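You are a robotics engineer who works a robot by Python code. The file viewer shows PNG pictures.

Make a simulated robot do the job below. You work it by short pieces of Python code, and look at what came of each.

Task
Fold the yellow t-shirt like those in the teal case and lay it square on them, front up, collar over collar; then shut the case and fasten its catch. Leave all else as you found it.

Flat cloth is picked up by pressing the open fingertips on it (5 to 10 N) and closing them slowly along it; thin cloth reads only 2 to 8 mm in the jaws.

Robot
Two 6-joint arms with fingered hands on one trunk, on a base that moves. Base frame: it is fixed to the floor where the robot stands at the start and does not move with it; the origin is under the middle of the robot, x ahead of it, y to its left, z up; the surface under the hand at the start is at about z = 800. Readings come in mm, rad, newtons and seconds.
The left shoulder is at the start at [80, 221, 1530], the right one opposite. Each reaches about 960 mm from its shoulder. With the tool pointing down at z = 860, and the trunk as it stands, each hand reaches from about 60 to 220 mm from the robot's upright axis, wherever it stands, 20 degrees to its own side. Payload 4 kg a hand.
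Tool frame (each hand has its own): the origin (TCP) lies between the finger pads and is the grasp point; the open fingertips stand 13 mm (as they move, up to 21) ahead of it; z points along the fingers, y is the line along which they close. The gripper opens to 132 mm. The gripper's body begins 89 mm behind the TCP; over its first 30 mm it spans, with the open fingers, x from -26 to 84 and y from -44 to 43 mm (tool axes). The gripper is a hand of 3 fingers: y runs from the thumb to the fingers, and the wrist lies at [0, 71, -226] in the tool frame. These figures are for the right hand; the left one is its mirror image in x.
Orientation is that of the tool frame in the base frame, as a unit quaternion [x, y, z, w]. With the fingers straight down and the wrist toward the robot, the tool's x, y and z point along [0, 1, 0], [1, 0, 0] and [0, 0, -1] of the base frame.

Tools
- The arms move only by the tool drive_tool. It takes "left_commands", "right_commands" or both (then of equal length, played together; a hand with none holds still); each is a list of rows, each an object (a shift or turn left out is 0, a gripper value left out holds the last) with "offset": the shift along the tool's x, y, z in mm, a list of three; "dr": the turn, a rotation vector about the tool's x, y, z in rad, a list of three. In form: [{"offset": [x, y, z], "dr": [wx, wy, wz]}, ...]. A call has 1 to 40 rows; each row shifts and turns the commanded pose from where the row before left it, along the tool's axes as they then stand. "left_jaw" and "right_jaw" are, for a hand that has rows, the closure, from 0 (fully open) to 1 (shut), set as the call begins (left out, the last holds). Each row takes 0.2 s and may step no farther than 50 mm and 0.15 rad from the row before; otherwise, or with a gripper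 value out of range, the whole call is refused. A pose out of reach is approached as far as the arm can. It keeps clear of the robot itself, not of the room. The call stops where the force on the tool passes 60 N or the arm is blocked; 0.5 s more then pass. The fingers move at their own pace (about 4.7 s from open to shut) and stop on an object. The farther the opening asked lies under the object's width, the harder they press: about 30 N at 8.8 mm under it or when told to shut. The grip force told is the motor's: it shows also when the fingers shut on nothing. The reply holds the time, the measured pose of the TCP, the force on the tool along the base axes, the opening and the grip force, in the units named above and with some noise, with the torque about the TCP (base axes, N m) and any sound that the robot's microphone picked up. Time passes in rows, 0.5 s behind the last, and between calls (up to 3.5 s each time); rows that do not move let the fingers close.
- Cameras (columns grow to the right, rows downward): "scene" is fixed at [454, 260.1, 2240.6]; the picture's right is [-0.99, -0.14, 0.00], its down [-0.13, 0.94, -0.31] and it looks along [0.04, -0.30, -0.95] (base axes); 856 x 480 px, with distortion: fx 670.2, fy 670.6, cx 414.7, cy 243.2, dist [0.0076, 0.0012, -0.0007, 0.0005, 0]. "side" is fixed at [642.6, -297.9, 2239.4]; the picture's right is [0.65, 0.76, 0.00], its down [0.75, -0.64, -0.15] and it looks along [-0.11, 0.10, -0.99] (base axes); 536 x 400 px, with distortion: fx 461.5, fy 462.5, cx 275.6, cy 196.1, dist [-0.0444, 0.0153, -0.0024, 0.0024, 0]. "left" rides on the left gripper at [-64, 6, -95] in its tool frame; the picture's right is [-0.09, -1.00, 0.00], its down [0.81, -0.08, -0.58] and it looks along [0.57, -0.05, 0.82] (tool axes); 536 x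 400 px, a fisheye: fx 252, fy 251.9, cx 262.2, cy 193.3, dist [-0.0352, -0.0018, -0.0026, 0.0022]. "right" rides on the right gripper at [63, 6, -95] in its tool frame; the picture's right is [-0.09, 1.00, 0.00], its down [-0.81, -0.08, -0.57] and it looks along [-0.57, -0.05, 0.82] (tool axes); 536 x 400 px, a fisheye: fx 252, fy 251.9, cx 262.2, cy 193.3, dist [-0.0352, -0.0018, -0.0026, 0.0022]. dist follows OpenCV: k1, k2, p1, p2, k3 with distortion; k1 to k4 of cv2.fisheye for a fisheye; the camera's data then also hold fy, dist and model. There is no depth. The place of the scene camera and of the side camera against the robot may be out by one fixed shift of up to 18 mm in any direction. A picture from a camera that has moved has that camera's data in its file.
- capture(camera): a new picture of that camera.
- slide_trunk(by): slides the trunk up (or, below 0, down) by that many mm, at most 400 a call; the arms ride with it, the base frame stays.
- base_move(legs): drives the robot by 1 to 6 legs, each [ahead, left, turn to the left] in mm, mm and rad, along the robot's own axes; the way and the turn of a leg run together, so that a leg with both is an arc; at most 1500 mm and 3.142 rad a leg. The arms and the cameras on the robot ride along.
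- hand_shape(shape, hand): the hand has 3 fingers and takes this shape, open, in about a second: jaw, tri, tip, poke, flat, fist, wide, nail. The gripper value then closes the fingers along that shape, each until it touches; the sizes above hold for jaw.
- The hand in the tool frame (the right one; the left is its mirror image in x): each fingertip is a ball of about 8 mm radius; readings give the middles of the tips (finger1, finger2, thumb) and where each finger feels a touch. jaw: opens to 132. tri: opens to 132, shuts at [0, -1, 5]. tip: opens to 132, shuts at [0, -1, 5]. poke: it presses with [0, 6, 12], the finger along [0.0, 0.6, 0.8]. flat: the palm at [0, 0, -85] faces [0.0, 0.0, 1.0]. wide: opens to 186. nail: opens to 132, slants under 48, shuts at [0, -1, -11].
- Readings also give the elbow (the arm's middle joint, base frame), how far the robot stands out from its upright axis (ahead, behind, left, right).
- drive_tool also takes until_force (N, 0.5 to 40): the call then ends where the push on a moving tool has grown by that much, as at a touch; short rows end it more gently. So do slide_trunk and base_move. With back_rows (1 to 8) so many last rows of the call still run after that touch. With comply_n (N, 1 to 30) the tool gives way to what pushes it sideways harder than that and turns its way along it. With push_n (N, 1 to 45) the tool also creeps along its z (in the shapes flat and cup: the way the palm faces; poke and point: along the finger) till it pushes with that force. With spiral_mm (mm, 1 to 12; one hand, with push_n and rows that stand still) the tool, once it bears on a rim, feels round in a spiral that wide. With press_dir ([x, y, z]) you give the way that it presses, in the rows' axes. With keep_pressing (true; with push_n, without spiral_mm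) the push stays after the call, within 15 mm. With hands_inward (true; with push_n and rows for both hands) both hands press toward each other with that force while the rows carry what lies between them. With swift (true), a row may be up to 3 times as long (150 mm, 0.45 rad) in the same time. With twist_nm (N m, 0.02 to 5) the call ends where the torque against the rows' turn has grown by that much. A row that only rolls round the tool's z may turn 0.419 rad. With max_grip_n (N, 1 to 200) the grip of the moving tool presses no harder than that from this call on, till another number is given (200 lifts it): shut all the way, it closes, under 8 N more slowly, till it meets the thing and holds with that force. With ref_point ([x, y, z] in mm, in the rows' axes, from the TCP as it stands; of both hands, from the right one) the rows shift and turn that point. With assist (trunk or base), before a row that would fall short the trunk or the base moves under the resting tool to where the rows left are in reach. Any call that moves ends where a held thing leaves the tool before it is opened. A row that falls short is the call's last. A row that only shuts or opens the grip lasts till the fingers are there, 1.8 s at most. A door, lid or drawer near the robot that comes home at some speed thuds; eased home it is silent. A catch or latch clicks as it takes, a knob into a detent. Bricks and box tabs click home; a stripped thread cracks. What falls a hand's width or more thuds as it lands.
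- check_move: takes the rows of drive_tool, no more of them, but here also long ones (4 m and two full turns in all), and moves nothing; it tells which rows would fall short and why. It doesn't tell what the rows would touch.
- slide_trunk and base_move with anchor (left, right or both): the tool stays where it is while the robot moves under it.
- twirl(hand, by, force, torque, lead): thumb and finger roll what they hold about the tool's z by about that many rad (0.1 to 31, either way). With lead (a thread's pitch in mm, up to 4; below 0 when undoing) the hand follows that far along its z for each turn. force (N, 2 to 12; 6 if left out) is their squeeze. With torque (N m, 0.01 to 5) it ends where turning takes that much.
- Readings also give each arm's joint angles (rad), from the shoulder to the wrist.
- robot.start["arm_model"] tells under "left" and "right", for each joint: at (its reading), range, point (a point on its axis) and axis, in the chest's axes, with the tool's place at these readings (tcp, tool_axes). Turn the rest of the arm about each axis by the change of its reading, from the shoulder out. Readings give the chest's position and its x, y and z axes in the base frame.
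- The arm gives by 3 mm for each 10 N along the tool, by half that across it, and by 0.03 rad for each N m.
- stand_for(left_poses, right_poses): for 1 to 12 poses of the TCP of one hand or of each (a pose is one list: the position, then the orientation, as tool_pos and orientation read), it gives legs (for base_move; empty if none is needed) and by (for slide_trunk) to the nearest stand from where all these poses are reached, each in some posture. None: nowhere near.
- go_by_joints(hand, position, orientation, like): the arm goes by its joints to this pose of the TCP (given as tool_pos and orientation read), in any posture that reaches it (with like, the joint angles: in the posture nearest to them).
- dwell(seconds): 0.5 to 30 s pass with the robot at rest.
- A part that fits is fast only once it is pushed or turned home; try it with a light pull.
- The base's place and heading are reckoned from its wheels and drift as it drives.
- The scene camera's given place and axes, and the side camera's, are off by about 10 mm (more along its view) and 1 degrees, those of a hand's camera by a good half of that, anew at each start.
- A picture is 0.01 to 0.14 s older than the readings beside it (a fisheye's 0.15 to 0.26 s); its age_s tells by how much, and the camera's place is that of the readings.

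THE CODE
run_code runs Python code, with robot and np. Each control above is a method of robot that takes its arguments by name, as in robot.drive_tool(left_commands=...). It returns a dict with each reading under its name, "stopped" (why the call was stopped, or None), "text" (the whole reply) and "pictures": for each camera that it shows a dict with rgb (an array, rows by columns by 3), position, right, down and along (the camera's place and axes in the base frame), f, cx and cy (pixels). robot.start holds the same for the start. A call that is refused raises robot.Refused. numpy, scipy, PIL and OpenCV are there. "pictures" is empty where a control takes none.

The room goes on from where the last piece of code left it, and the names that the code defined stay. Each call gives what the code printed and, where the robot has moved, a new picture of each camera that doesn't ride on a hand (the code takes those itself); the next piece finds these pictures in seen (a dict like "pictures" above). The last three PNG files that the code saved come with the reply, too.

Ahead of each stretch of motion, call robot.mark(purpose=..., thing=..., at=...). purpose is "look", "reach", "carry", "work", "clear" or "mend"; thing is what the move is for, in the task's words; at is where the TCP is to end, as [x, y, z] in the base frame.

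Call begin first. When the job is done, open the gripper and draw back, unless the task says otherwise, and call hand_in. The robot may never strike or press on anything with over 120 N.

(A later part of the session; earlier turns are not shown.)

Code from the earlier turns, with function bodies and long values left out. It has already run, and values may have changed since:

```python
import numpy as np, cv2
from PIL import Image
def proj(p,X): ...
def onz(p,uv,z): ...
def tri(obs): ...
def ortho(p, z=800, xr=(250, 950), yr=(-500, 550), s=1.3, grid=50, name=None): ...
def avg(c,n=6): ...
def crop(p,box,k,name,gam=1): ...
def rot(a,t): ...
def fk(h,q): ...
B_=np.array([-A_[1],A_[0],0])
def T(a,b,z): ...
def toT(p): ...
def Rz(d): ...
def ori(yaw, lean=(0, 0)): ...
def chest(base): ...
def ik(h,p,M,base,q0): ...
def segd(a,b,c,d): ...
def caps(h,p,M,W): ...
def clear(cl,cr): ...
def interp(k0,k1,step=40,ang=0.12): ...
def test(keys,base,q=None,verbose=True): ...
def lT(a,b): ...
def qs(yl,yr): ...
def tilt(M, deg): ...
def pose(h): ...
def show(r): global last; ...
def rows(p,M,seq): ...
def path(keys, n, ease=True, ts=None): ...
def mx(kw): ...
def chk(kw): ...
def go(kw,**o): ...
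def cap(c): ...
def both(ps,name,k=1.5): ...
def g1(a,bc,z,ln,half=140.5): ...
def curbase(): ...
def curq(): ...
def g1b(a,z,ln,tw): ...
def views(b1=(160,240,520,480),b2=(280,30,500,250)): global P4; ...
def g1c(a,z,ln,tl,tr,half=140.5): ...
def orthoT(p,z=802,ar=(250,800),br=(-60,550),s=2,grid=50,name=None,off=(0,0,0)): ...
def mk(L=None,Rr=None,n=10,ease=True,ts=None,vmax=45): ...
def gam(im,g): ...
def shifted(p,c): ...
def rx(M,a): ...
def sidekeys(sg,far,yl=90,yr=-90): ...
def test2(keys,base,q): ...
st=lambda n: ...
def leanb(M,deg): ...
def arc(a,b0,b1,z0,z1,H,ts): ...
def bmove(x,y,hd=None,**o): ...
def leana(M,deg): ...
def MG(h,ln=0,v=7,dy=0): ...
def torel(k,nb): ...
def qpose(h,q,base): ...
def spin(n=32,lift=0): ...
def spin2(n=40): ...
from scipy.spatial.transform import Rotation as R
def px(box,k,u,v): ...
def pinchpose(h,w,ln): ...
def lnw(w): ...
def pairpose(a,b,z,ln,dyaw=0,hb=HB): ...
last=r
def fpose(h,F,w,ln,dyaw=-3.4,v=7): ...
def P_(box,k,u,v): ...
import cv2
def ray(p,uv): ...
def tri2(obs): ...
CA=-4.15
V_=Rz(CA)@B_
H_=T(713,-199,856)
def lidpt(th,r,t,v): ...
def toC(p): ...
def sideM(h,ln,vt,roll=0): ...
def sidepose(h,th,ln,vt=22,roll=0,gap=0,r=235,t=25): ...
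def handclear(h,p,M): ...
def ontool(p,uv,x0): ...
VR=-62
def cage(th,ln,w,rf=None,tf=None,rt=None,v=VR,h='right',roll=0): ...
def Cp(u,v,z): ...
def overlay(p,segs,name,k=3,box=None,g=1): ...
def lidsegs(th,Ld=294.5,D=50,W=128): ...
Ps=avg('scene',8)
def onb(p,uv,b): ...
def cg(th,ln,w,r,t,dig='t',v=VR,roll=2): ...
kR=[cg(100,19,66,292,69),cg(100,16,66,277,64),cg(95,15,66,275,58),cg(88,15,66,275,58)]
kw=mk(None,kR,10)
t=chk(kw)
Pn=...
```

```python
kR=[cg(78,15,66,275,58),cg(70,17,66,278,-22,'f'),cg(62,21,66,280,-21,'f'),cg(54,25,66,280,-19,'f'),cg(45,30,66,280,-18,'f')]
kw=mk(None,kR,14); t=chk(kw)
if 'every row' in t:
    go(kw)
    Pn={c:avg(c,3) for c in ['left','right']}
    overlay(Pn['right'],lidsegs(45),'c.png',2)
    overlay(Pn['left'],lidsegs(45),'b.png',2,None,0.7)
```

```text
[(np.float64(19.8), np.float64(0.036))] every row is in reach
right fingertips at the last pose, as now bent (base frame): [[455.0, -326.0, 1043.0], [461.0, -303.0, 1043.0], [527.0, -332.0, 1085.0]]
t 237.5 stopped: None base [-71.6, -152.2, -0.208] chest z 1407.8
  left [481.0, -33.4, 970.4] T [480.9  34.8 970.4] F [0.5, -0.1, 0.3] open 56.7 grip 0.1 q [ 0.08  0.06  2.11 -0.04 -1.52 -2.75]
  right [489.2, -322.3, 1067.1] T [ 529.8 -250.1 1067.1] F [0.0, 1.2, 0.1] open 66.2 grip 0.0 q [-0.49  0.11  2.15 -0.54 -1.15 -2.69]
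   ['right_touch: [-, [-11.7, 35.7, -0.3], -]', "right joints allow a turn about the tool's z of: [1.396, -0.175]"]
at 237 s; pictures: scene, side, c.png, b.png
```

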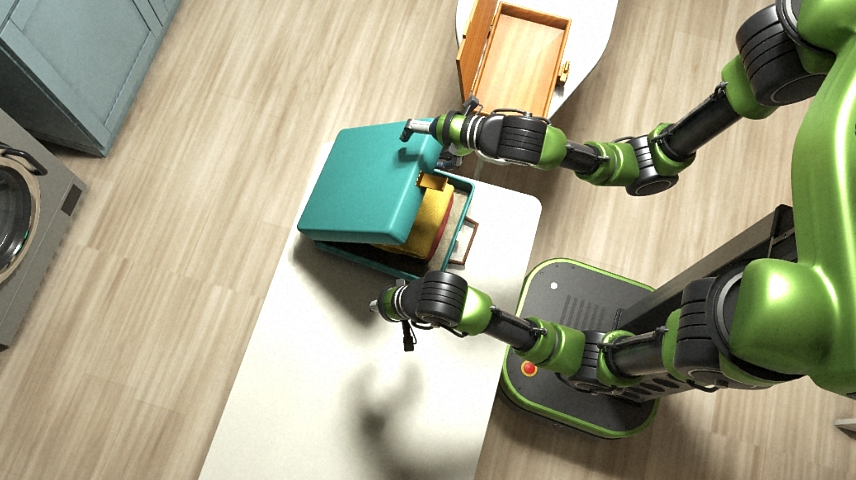

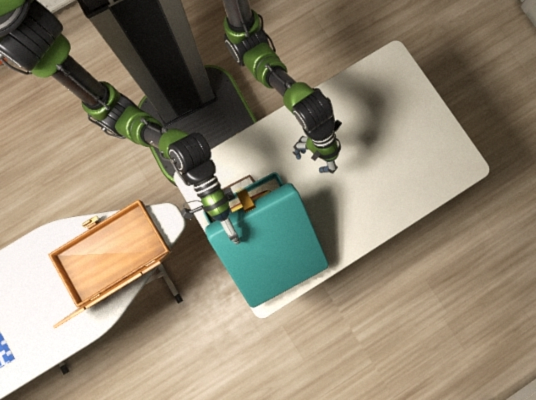

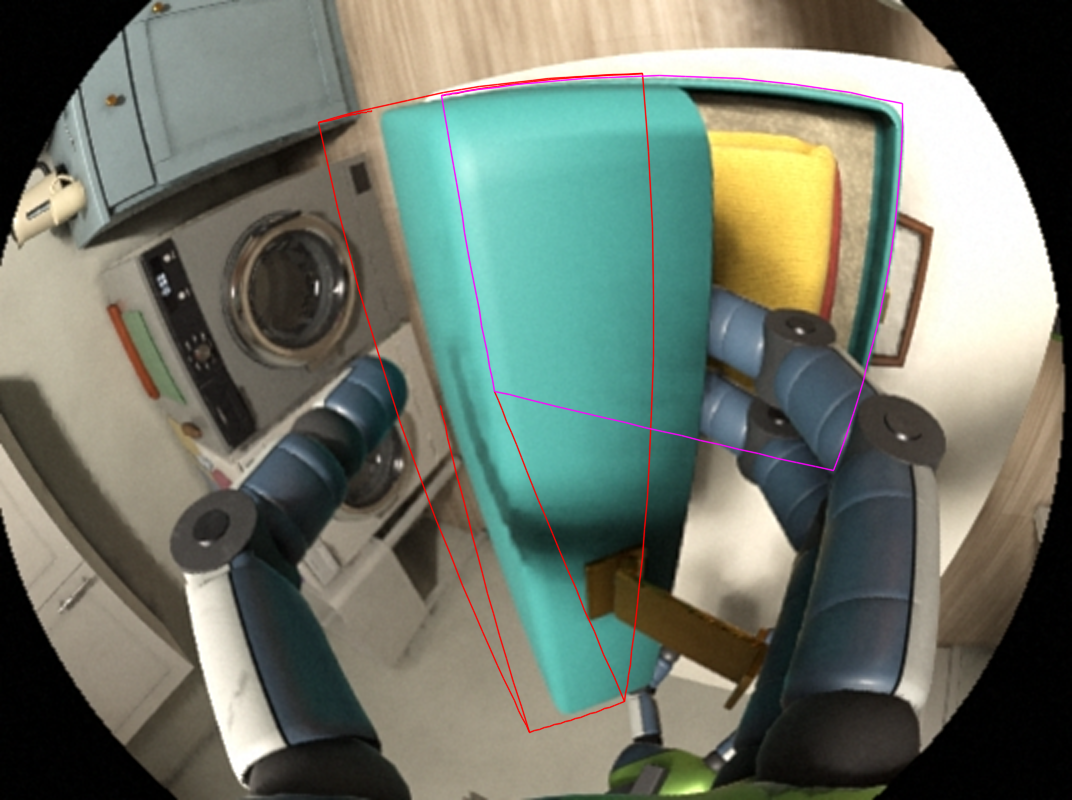

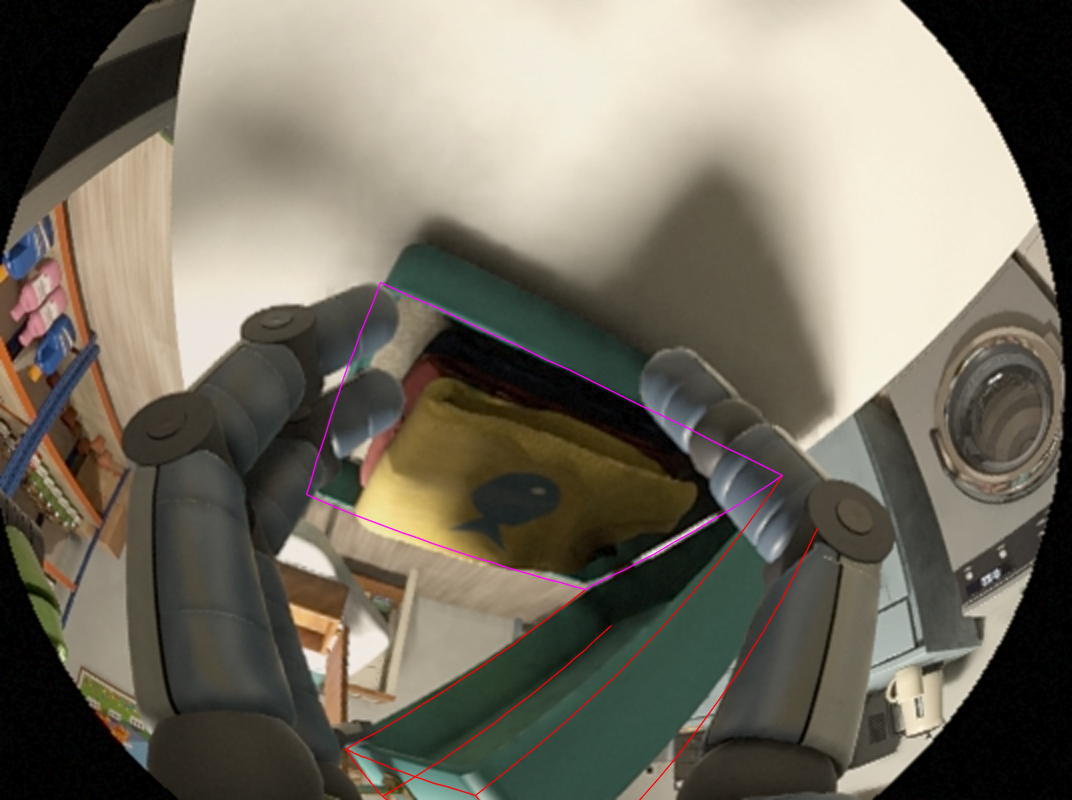

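```python
def onv(p,uv,v):
    o=np.array(p['position']);d=ray(p,uv); return o+d*(v-(o-H_)@V_)/(d@V_)
def tolid(X,th):
    u,v,z=toC(X); c,s=np.cos(np.radians(th)),np.sin(np.radians(th)); return np.round([-c*u+s*z,s*u+c*z,v],1)
for nm,uv in [('hinge',(618,570)),('end',(760,648)),('plate back',(586,563)),('plate front',(645,550))]:
    print(nm,tolid(onv(Pn['right'],(uv[0]/2,uv[1]/2),-14),42.5))
kR=[cg(36,35,92,279,-15,'f'),cg(26,40,92,279,-15,'f'),cg(16,44,92,280,-15,'f'),cg(8,47,92,281,-15,'f')]
test([[pose('left'),k] for k in kR],curbase(),curq())
kw=mk(None,kR,14); t=chk(kw)
```

```text
hinge [299.8  22.9 -14. ]
end [338.4   1.8 -14. ]
plate back [293.9  29.7 -14. ]
plate front [297.   13.4 -14. ]
err 0 margin 0.25 clear 180 L [ 0.08  0.07  2.1  -0.04 -1.52 -2.75] R [-0.53  0.01  2.15 -0.65 -1.   -2.57]
err 0 margin 0.25 clear 178 L [ 0.08  0.07  2.1  -0.04 -1.52 -2.75] R [-0.59 -0.14  2.12 -0.87 -0.84 -2.33]
err 0 margin 0.25 clear 177 L [ 0.08  0.07  2.1  -0.04 -1.52 -2.75] R [-0.64 -0.23  2.03 -1.14 -0.74 -2.02]
err 0 margin 0.25 clear 182 L [ 0.08  0.07  2.1  -0.04 -1.52 -2.75] R [-0.67 -0.27  1.93 -1.39 -0.71 -1.74]
[(np.float64(17.9), np.float64(0.032))] every row is in reach
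right fingertips at the last pose, as now bent (base frame): [[397.0, -313.0, 890.0], [403.0, -290.0, 891.0], [454.0, -316.0, 952.0]]
at 237 s; pictures: scene, side
```

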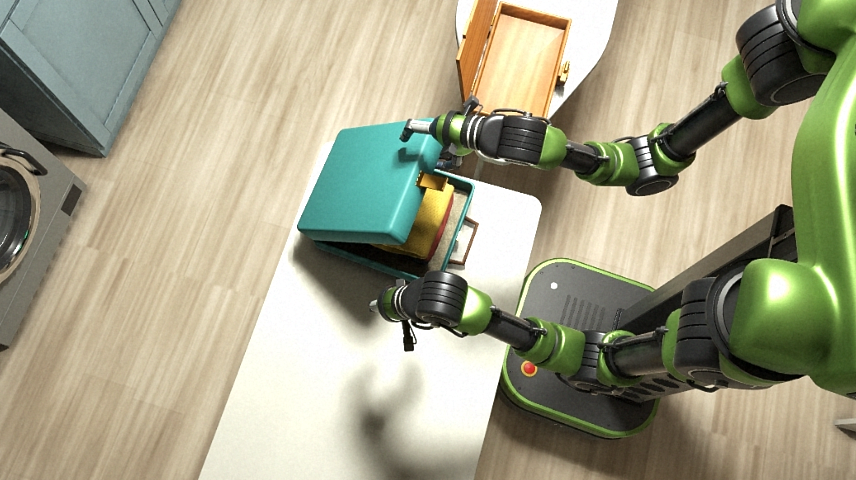

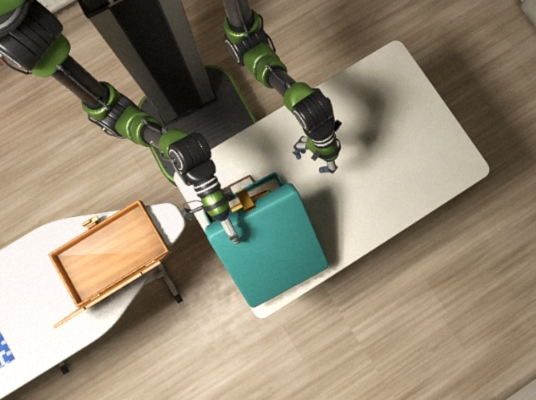

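```python
kR=[cg(36,35,92,279,-15,'f'),cg(26,40,92,279,-15,'f'),cg(16,44,92,280,-15,'f'),cg(6.5,47,92,281,-15,'f')]
kw=mk(None,kR,14); t=chk(kw)
if 'every row' in t:
    go(kw,right_jaw=0.3)
    Pn={c:avg(c,4) for c in ['left','right']}
    overlay(Pn['right'],lidsegs(6),'c.png',2)
    overlay(Pn['left'],lidsegs(6),'b.png',2,None,0.7)
    p,M=pose('right'); print([np.round(toC(p+M@np.array(f)),1) for f in last['right_fingertips']],last['right_fingertips'])
```

```text
[(np.float64(18.6), np.float64(0.032))] every row is in reach
right fingertips at the last pose, as now bent (base frame): [[397.0, -313.0, 883.0], [402.0, -289.0, 883.0], [453.0, -316.0, 945.0]]
t 240.7 stopped: None base [-71.6, -152.2, -0.208] chest z 1407.8
  left [480.9, -33.7, 970.5] T [480.8  34.4 970.5] F [0.4, -0.6, 0.1] open 56.7 grip 0.0 q [ 0.08  0.06  2.11 -0.04 -1.52 -2.75]
  right [422.4, -307.1, 916.5] T [ 461.5 -244.5  916.5] F [-1.2, 1.1, -0.2] open 91.7 grip 0.0 q [-0.68 -0.28  1.91 -1.42 -0.72 -1.7 ]
   ['right_touch: [-, [-11.9, 52.1, -10.8], -]', "right joints allow a turn about the tool's z of: [5.236, -0.524]"]
[array([-281.3,  -73.4,   17. ]), array([-280.3,  -50.4,   17.8]), array([-207.2,  -66.3,   98. ])] [[11.8, 54.4, 5.0], [-11.2, 54.0, 5.3], [0.8, -55.0, 3.9]]
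at 241 s; pictures: scene, side, c.png, b.png
```

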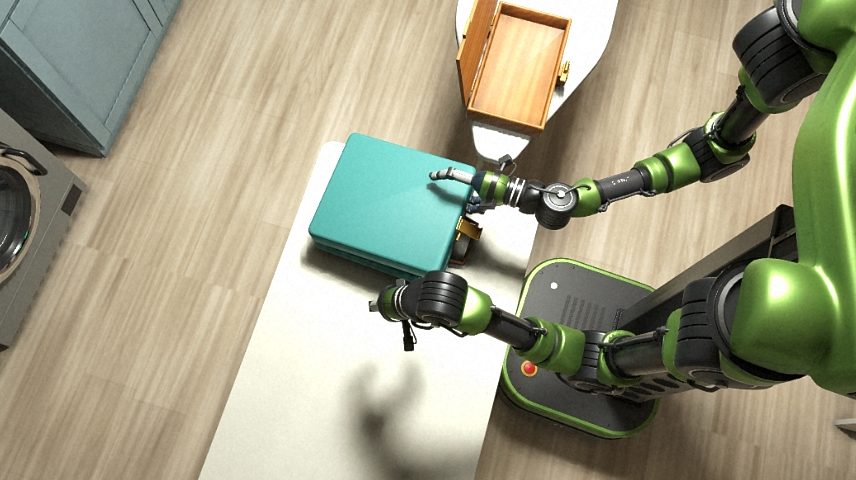

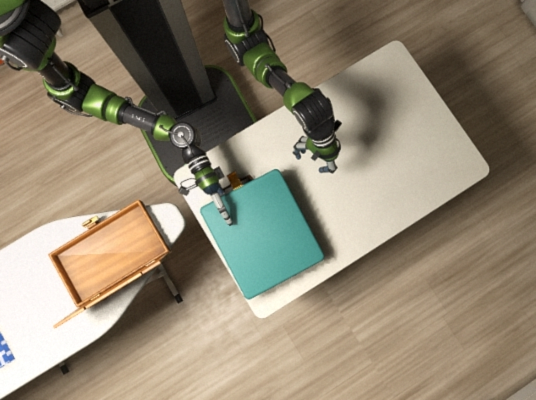

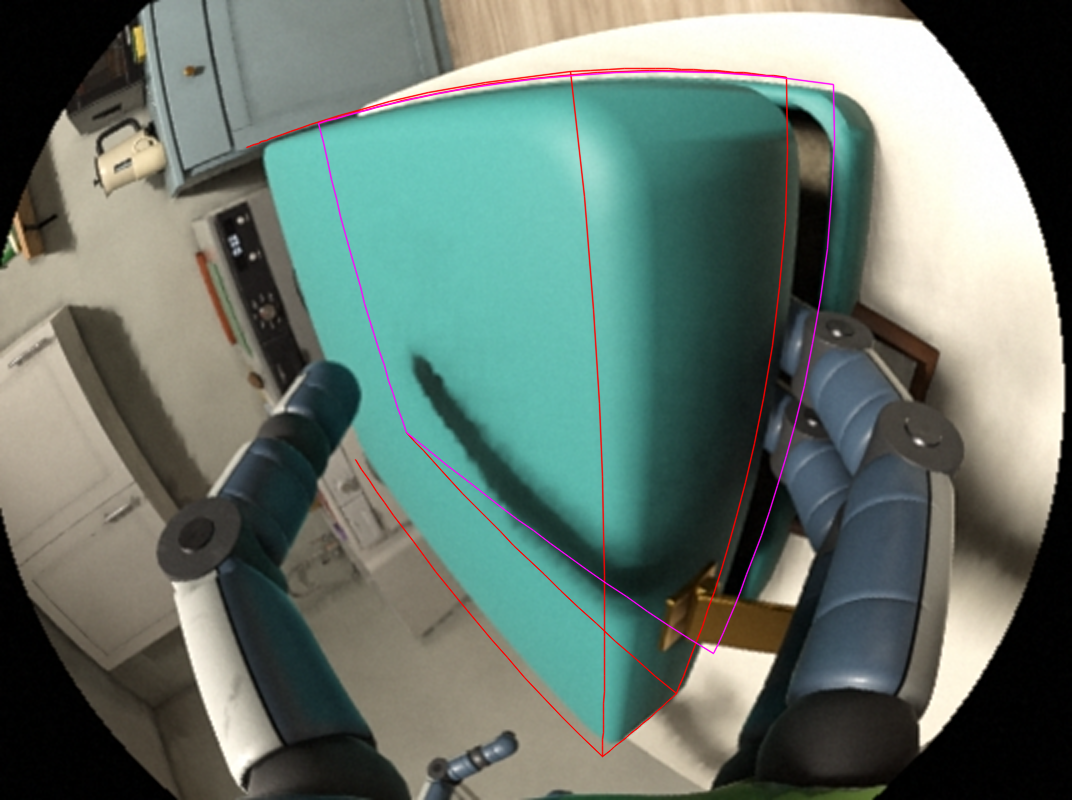

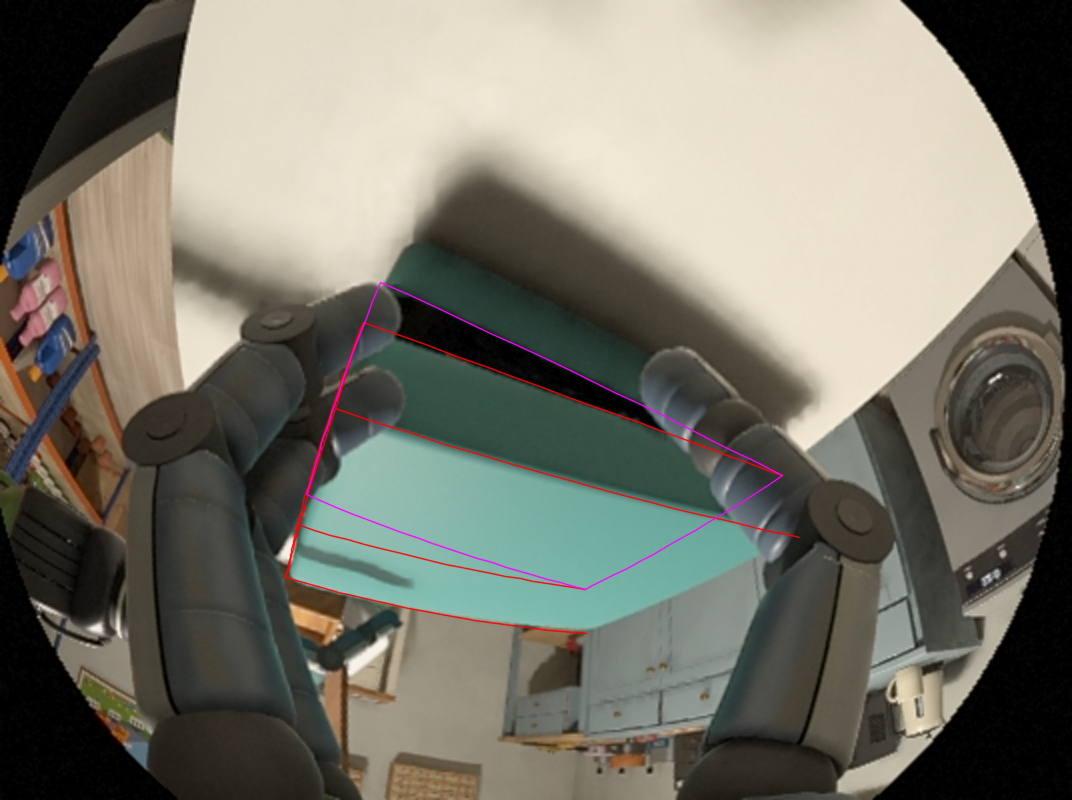

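```python
def fb(u,z,v=VR,ln=47,w=92,roll=0):
    M=sideM('right',ln,0,roll); return (Cp(u,v,856+z)-M@np.array([0,w/2+8,5.2]),M)
kR=[fb(-285,12,roll=2),fb(-291,10,roll=2),fb(-296.5,8.5,roll=1),fb(-300.5,5,roll=1),fb(-303,1),fb(-308,-1),fb(-316,1)]
pl,Ml=pose('left'); MLh=Rz(CA)@MG('left',0,v=8,dy=14); ptL=Cp(-225,88,955)
from scipy.spatial.transform import Slerp
sl=Slerp([0,1],R.from_matrix([Ml,MLh]))
kL=[(pl+(ptL-pl)*s+np.array([0,0,10*np.sin(np.pi*s)]),sl(s).as_matrix()) for s in np.linspace(0,1,8)[1:]]
test([[kL[i],kR[i]] for i in (3,6)],curbase(),curq())
kw={'left_commands':rows(*pose('left'),path([pose('left')]+kL,14,True,None)),'right_commands':rows(*pose('right'),path([pose('right')]+kR,14,False,list(np.linspace(0,1,8))))}
t=chk(kw)
print(np.round([r_['offset'] for r_ in kw['right_commands']],1))
```

```text
err 0 margin 0.32 clear 150 L [-0.12  0.11  2.06 -0.14 -1.51 -2.69] R [-0.72 -0.31  1.9  -1.47 -0.74 -1.65]
err 0 margin 0.36 clear 116 L [-0.26  0.13  1.97 -0.21 -1.46 -2.64] R [-0.76 -0.34  1.91 -1.49 -0.76 -1.63]
[(np.float64(14.1), np.float64(0.02)), (np.float64(4.7), np.float64(0.009))] every row is in reach
left fingertips at the last pose, as now bent (base frame): [[440.0, -153.0, 950.0], [441.0, -177.0, 953.0], [513.0, -163.0, 950.0]]
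right fingertips at the last pose, as now bent (base frame): [[353.0, -303.0, 856.0], [359.0, -280.0, 857.0], [428.0, -307.0, 938.0]]
[[ 0.3  3.8  0.8]
 [ 0.2  3.2 -0.2]
 [ 0.2  2.8 -1.4]
 [ 0.   2.7 -1.7]
 [-0.4  2.5 -1.6]
 [-0.4  2.4 -1.4]
 [ 0.1  2.6 -0.6]
 [ 0.   2.7  0. ]
 [-0.4  2.4  0.6]
 [-0.5  2.2  0.3]
 [-0.1  2.4 -0.7]
 [ 0.1  2.4 -1.6]
 [-0.   2.1 -3. ]
 [-0.   1.9 -4.3]]
at 241 s; pictures: scene, side
```

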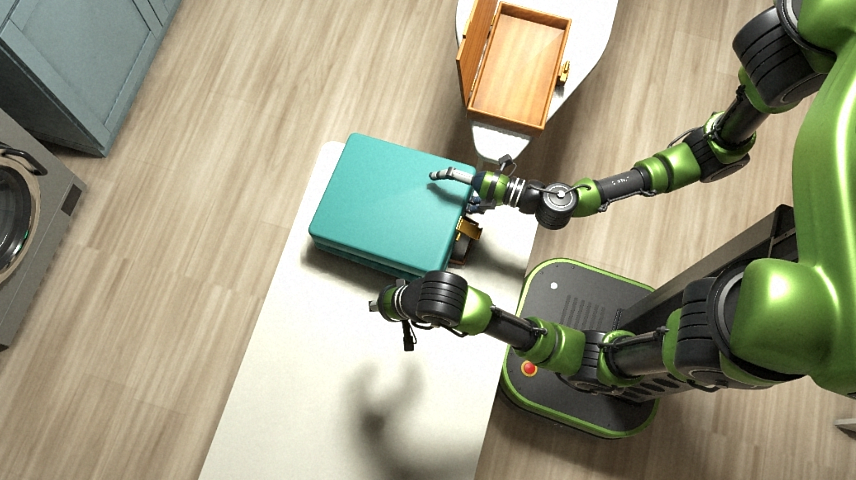

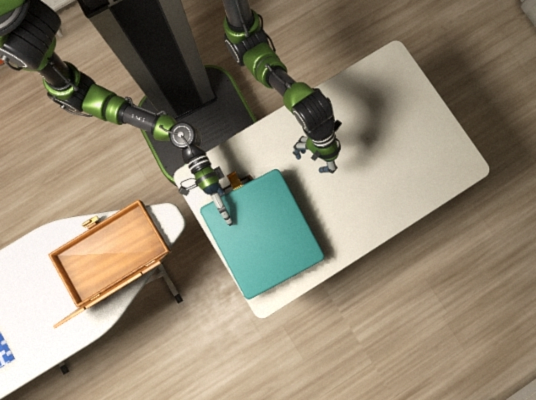

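```python
robot.mark(purpose='work',thing='lid of the teal case',at=[float(x) for x in kR[-1][0]])
go(kw)
print([l for l in last['text'].split('\n') if 'sound' in l or 'hear' in l or 'micro' in l])
Pn={c:avg(c,6) for c in ['left','right']}
overlay(Pn['right'],lidsegs(0),'c.png',2)
overlay(Pn['left'],lidsegs(0),'b.png',2,None,0.7)
print(last['text'][-700:])
```

```text
t 244.5 stopped: None base [-71.6, -152.2, -0.208] chest z 1407.8
  left [476.8, -163.8, 955.3] T [495.1 -94.9 955.3] F [0.7, -0.1, 0.2] open 56.7 grip 0.0 q [-0.26  0.12  1.98 -0.21 -1.46 -2.64]
  right [388.3, -298.6, 900.3] T [ 426.5 -240.9  900.3] F [0.2, 1.1, 0.5] open 91.1 grip 0.2 q [-0.77 -0.34  1.91 -1.52 -0.78 -1.6 ]
   ["left joints allow a turn about the tool's z of: [0.349, -1.047]", "right joints allow a turn about the tool's z of: [5.236, -0.524]", 'heard: thud']
['heard: thud']
 [0.2, 1.1, 0.5]
right_torque: [-0.04, 0.15, -0.09]
right_opening: 91.1
right_grip_force: 0.2
right_shape: jaw
right_fingertips: [[11.9, 54.0, 5.1], [-11.2, 54.0, 5.3], [0.8, -55.0, 3.9]]
right_joint angles: [-0.773, -0.342, 0.0, 1.906, -1.517, -0.784, -1.6]
right_elbow: [-111.0, -435.0, 1042.0]
left joints allow a turn about the tool's z of: [0.349, -1.047]
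right joints allow a turn about the tool's z of: [5.236, -0.524]
trunk travel left (down, up): [-660.0, 180.0]
robot x, y, heading: [-71.6, -152.2, -0.208]
stands out: [610.0, 290.0, 310.0, 360.0]
chest position: [-65.3, -154.7, 1407.8]
chest axes: [[0.9784, -0.2066, -0.0015], [0.2066, 0.9784, 0.0001], [0.0014, -0.0004, 1.0]]
heard: thud
at 245 s; pictures: scene, side, c.png, b.png
```

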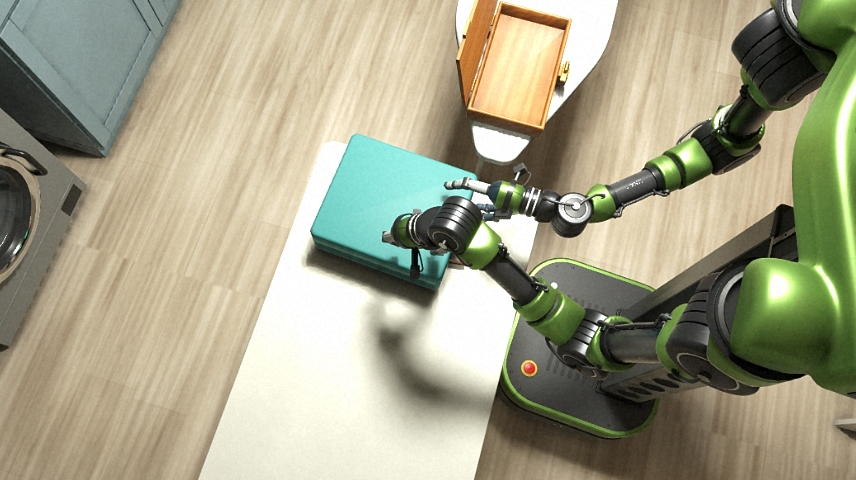

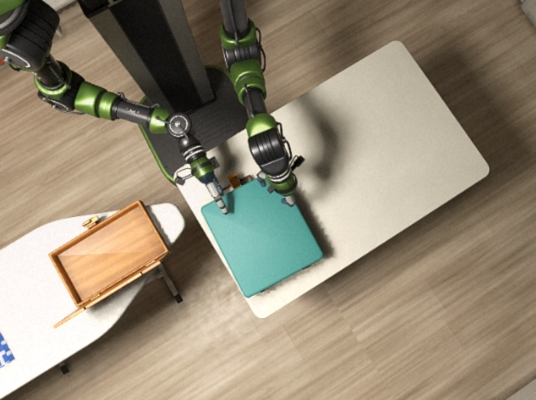

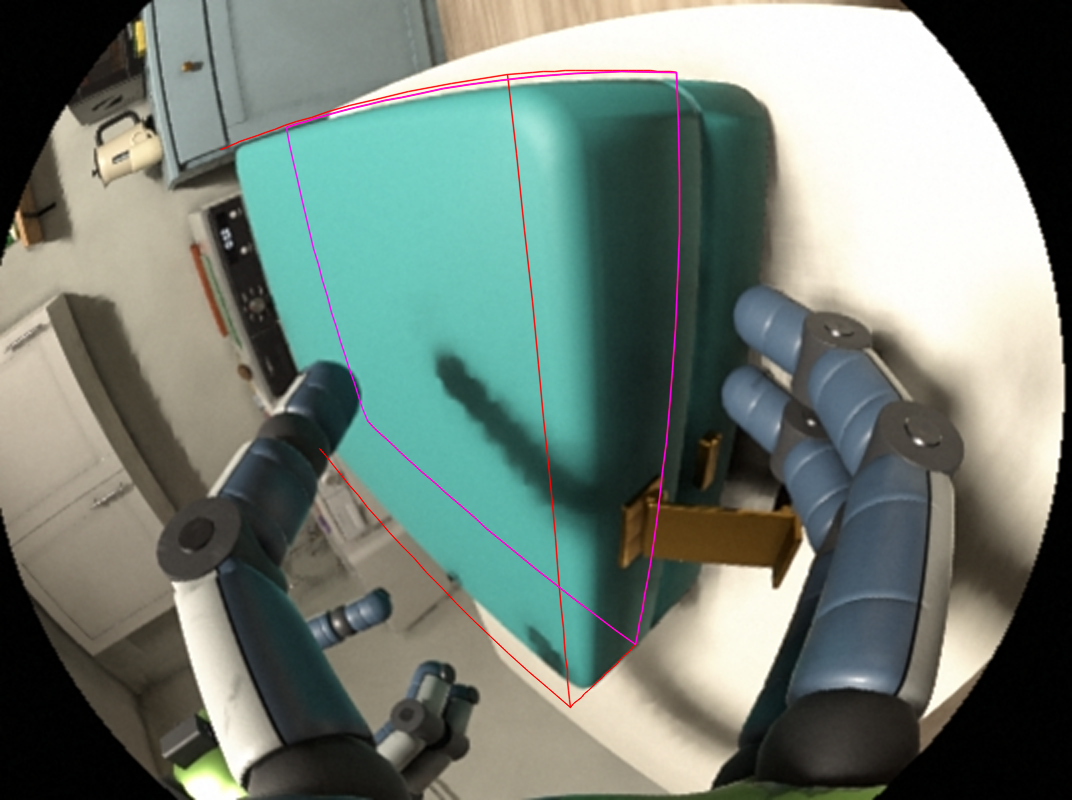

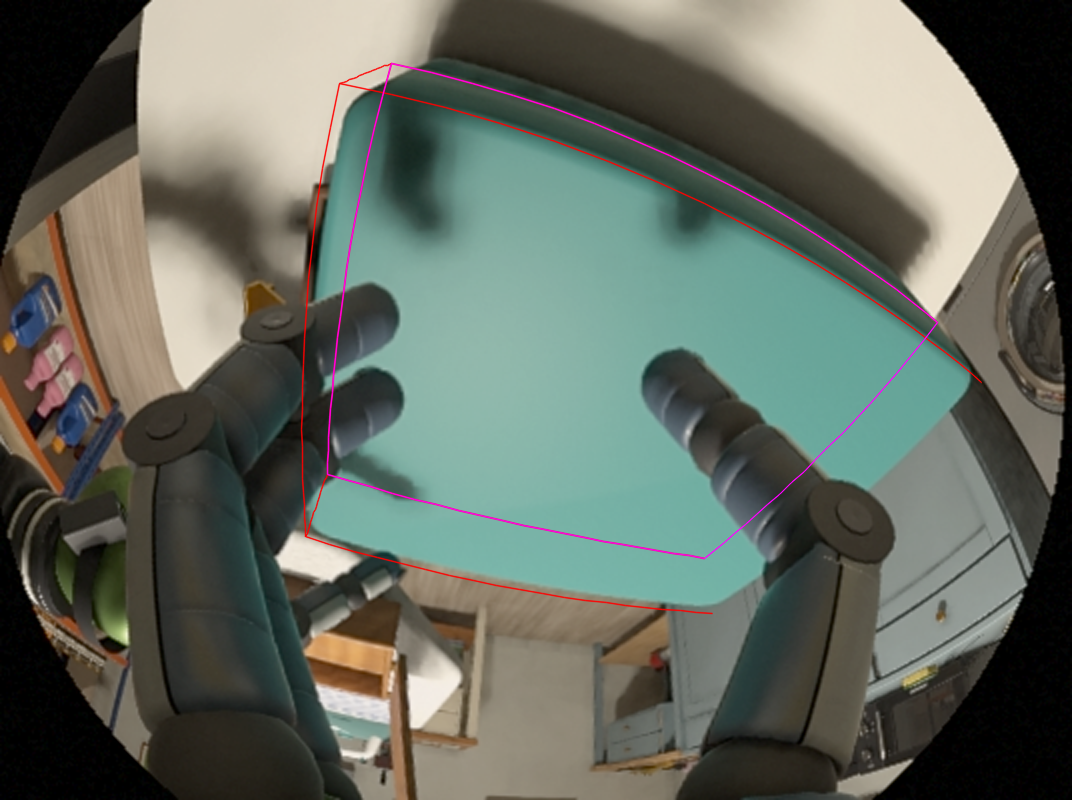

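```python
crop(Pn['right'],(300,205,420,305),10,'a.png',0.7)
crop(Pn['left'],(100,80,190,180),10,'b.png',0.7)
Psd=avg('side',10); crop(Psd,(205,160,275,215),14,'c.png')
```

```text
at 245 s; pictures: a.png, b.png, c.png
```

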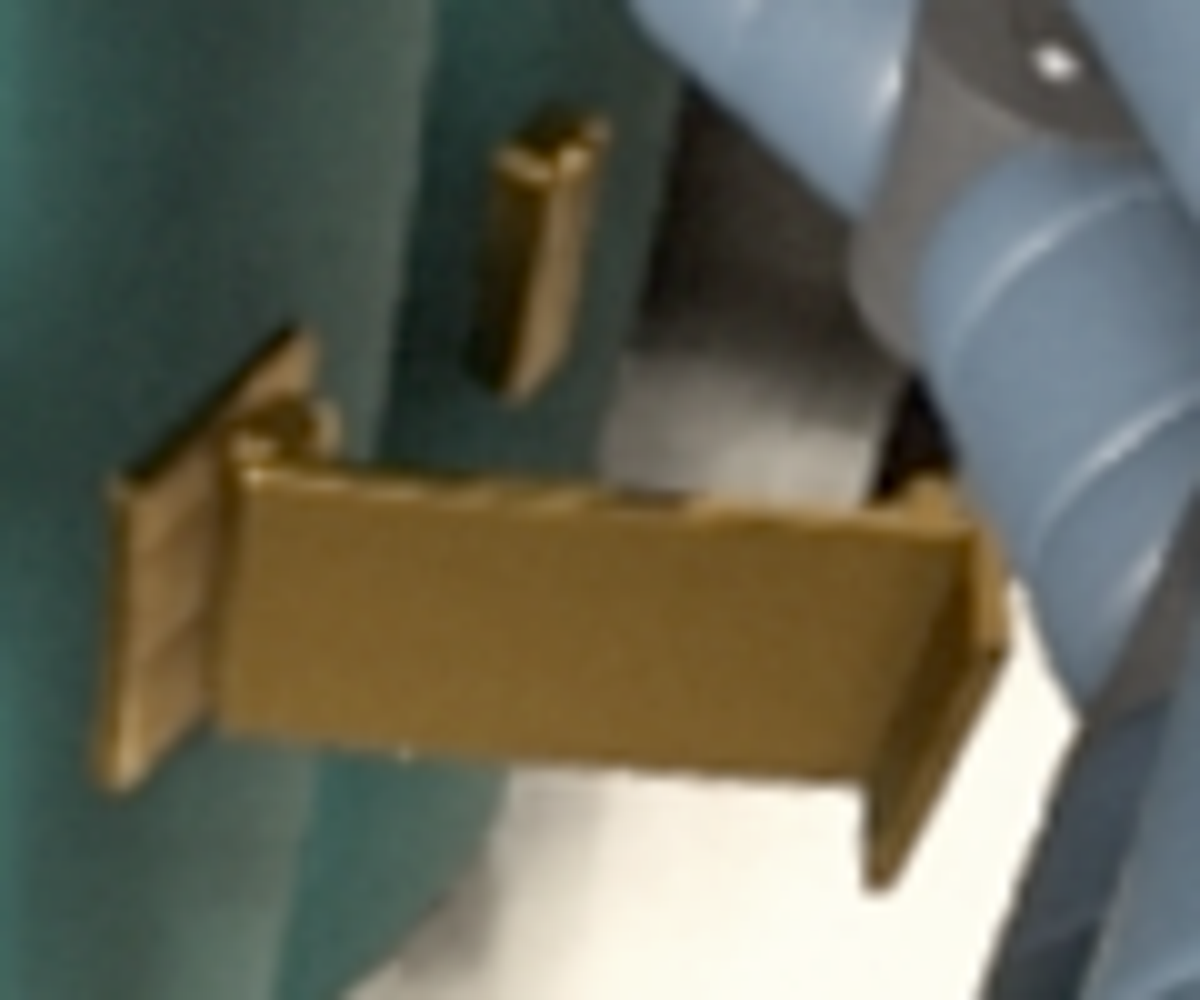

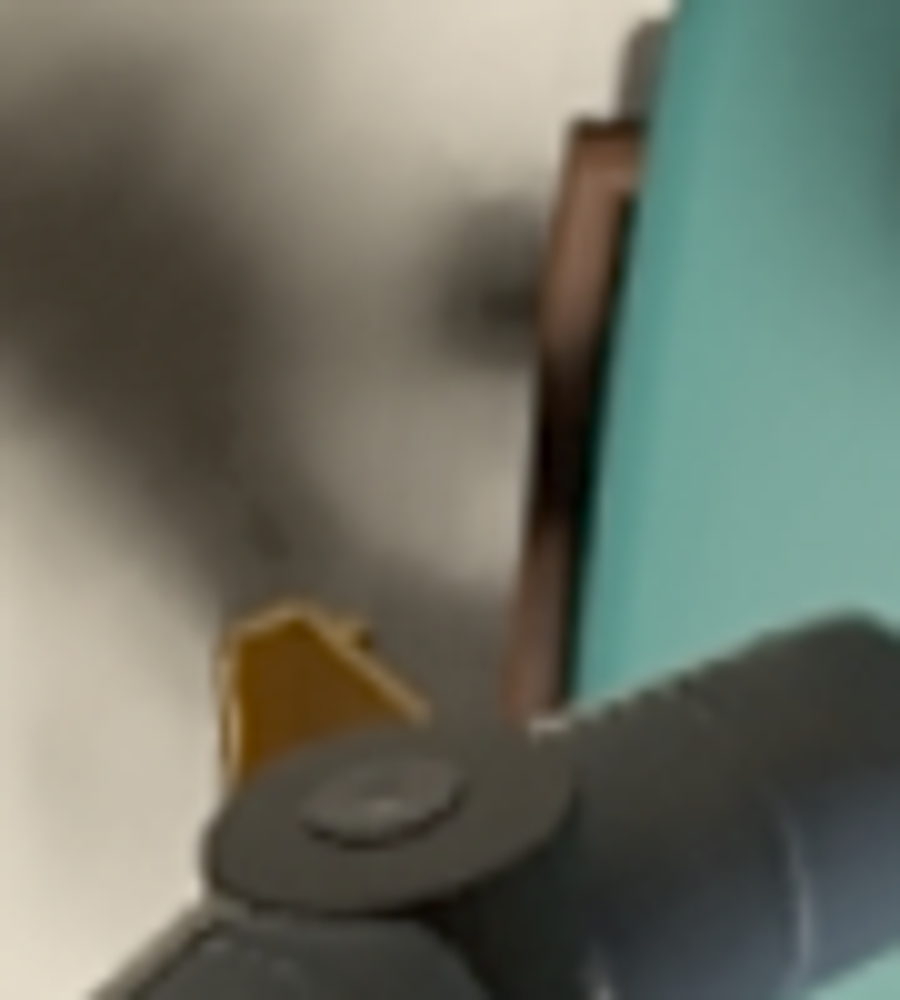

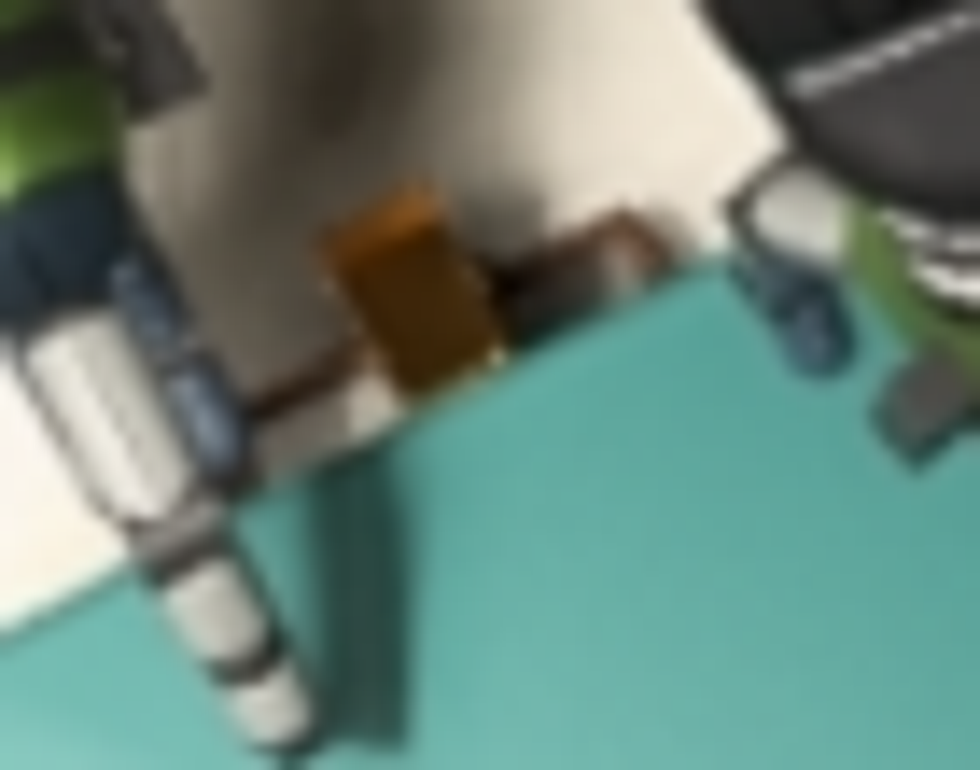

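```python
Rr_,Ll_=Pn['right'],Pn['left']
pr=lambda u,v:P_((300,205),10,u,v); pl_=lambda u,v:P_((100,80),10,u,v)
for nm,a,b in [('lip left tip',pr(878,890),pl_(226,640)),('plate end left',pr(868,783),pl_(298,618))]:
    x,e=tri2([(Rr_,a),(Ll_,b)]); print(nm,np.round(toC(x),1),e)
for v0 in (-14,-12):
  print(v0)
  for nm,uv in [('pin',(280,430)),('plate start',(240,470)),('plate end',(970,530)),('lip tip',(992,650)),('hook',(925,480)),('mount top',(118,485)),('mount bottom',(305,332)),('keeper top out',(545,175)),('keeper bot out',(600,130)),('keeper top in',(500,155))]:
    print('  ',nm,np.round(toC(onv(Rr_,pr(*uv),v0)),1))
for nm,uv in [('plate start L',(218,725)),('plate end L',(868,783)),('lip L',(878,890)),('keeper L',(515,400))]:
    print(nm,[np.round(toC(onv(Rr_,pr(*uv),v0)),1) for v0 in (12,15,18)])
print(np.round(toC(Rr_['position'])))
```

```text
lip left tip [-346.3   11.2    4.1] [0.9, 0.9]
plate end left [-341.5   10.7   -2.7] [0.9, 0.9]
-14
   pin [-302.8  -14.    16.1]
   plate start [-302.9  -14.    20.2]
   plate end [-341.6  -14.    -3.3]
   lip tip [-346.8  -14.     4.2]
   hook [-337.3  -14.    -5.1]
   mount top [-298.1  -14.    25.7]
   mount bottom [-299.1  -14.     8.5]
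   keeper top out [-303.4  -14.   -13.7]
   keeper bot out [-304.1  -14.   -20.1]
   keeper top in [-299.9  -14.   -13.5]
-12
   pin [-301.9  -12.    14.5]
   plate start [-301.9  -12.    18.7]
   plate end [-341.3  -12.    -5.2]
   lip tip [-346.7  -12.     2.4]
   hook [-337.   -12.    -7.1]
   mount top [-297.   -12.    24.3]
   mount bottom [-298.1  -12.     6.8]
   keeper top out [-302.4  -12.   -15.8]
   keeper bot out [-303.2  -12.   -22.3]
   keeper top in [-298.9  -12.   -15.6]
plate start L [array([-303.4,   12. ,   19.8]), array([-302.2,   15. ,   18. ]), array([-301.1,   18. ,   16.2])]
plate end L [array([-342.2,   12. ,   -3.3]), array([-341.9,   15. ,   -5.6]), array([-341.6,   18. ,   -7.9])]
lip L [array([-347.1,   12. ,    3.9]), array([-346.9,   15. ,    1.7]), array([-346.7,   18. ,   -0.5])]
keeper L [array([-302.6,   12. ,  -17.9]), array([-301.4,   15. ,  -20.5]), array([-300.3,   18. ,  -23.1])]
[-357. -126.  104.]
at 245 s; pictures: none, as the robot has not moved
```

```python
VH=-1.3
def hp(phi,s=27,n=11.8):
    c,sn=np.cos(np.radians(phi)),np.sin(np.radians(phi))
    return fb(-302-s*c-n*sn,16-s*sn+n*c,VH)
kR=[fb(-321,24,-54),fb(-325,34,-28),fb(-326,31,-6),hp(31,27,18)]
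p0=pose('left')[0]; kL=[(Cp(-225,88,z),MLh) for z in (946,936,927,921.5)]
test([[kL[-1],k] for k in kR+[hp(60),hp(90)]],curbase(),curq())
kw=mk(kL,kR,9); t=chk(kw)
if 'every row' in t:
    robot.mark(purpose='reach',thing='catch of the teal case',at=[float(x) for x in hp(31)[0]])
    go(kw)
    go({'left_commands':st(6)},push_n=12,keep_pressing=True)
    Pn={c:avg(c,3) for c in ['left','right']}
    both(Pn,'a.png')
    crop(Pn['right'],(300,110,480,260),6,'b.png',0.7)
```

```text
err 0 margin 0.38 clear 101 L [-0.26  0.1   1.91 -0.21 -1.36 -2.62] R [-0.79 -0.34  1.98 -1.43 -0.81 -1.72]
err 0 margin 0.38 clear 77 L [-0.26  0.1   1.91 -0.21 -1.36 -2.62] R [-0.87 -0.29  1.97 -1.41 -0.89 -1.75]
err 0 margin 0.38 clear 58 L [-0.26  0.1   1.91 -0.21 -1.36 -2.62] R [-0.92 -0.25  1.93 -1.43 -0.94 -1.74]
err 0 margin 0.38 clear 58 L [-0.26  0.1   1.91 -0.21 -1.36 -2.62] R [-0.96 -0.25  1.89 -1.46 -0.97 -1.69]
err 0 margin 0.38 clear 62 L [-0.26  0.1   1.91 -0.21 -1.36 -2.62] R [-0.93 -0.23  1.82 -1.49 -0.94 -1.63]
err 0 margin 0.38 clear 57 L [-0.26  0.1   1.91 -0.21 -1.36 -2.62] R [-0.9  -0.21  1.77 -1.51 -0.91 -1.6 ]
[(np.float64(5.9), np.float64(0.002)), (np.float64(16.8), np.float64(0.004))] every row is in reach
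left fingertips at the last pose, as now bent (base frame): [[440.0, -153.0, 916.0], [441.0, -177.0, 919.0], [513.0, -163.0, 916.0]]
right fingertips at the last pose, as now bent (base frame): [[348.0, -240.0, 873.0], [353.0, -216.0, 873.0], [423.0, -243.0, 953.0]]
t 246.8 stopped: None base [-71.6, -152.2, -0.208] chest z 1407.8
  left [476.2, -162.9, 921.1] T [494.4 -94.1 921.1] F [0.3, 0.6, 0.7] open 56.7 grip 0.1 q [-0.26  0.09  1.92 -0.21 -1.36 -2.62]
  right [382.5, -234.6, 916.2] T [ 411.8 -178.3  916.2] F [-0.2, 1.1, 1.1] open 91.1 grip 0.2 q [-0.97 -0.25  1.88 -1.47 -0.98 -1.68]
   ["left joints allow a turn about the tool's z of: [0.349, -1.222]", "right joints allow a turn about the tool's z of: [1.222, -0.698]"]
t 248.3 stopped: None base [-71.6, -152.2, -0.208] chest z 1407.8
  left [476.6, -163.8, 916.0] T [494.9 -95.  916. ] F [-0.6, 3.4, 12.8] open 56.2 grip 0.1 q [-0.27  0.09  1.9  -0.22 -1.34 -2.61]
  right [381.8, -234.2, 916.4] T [ 411.  -178.   916.4] F [-0.5, 1.3, 1.1] open 91.1 grip 0.0 q [-0.97 -0.25  1.88 -1.47 -0.98 -1.69]
   ['left_mean force: [-0.15, 2.07, 8.51]', 'left_still pressing with: 12', 'left_touch: [[-16.5, 35.6, 13.2], -, [-5.0, -39.9, 14.3]]', 'right_mean force: [-0.27, 1.35, 1.16]', "left joints allow a turn about the tool's z of: [0.349, -1.222]"]
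at 248 s; pictures: scene, side, a.png, b.png
```

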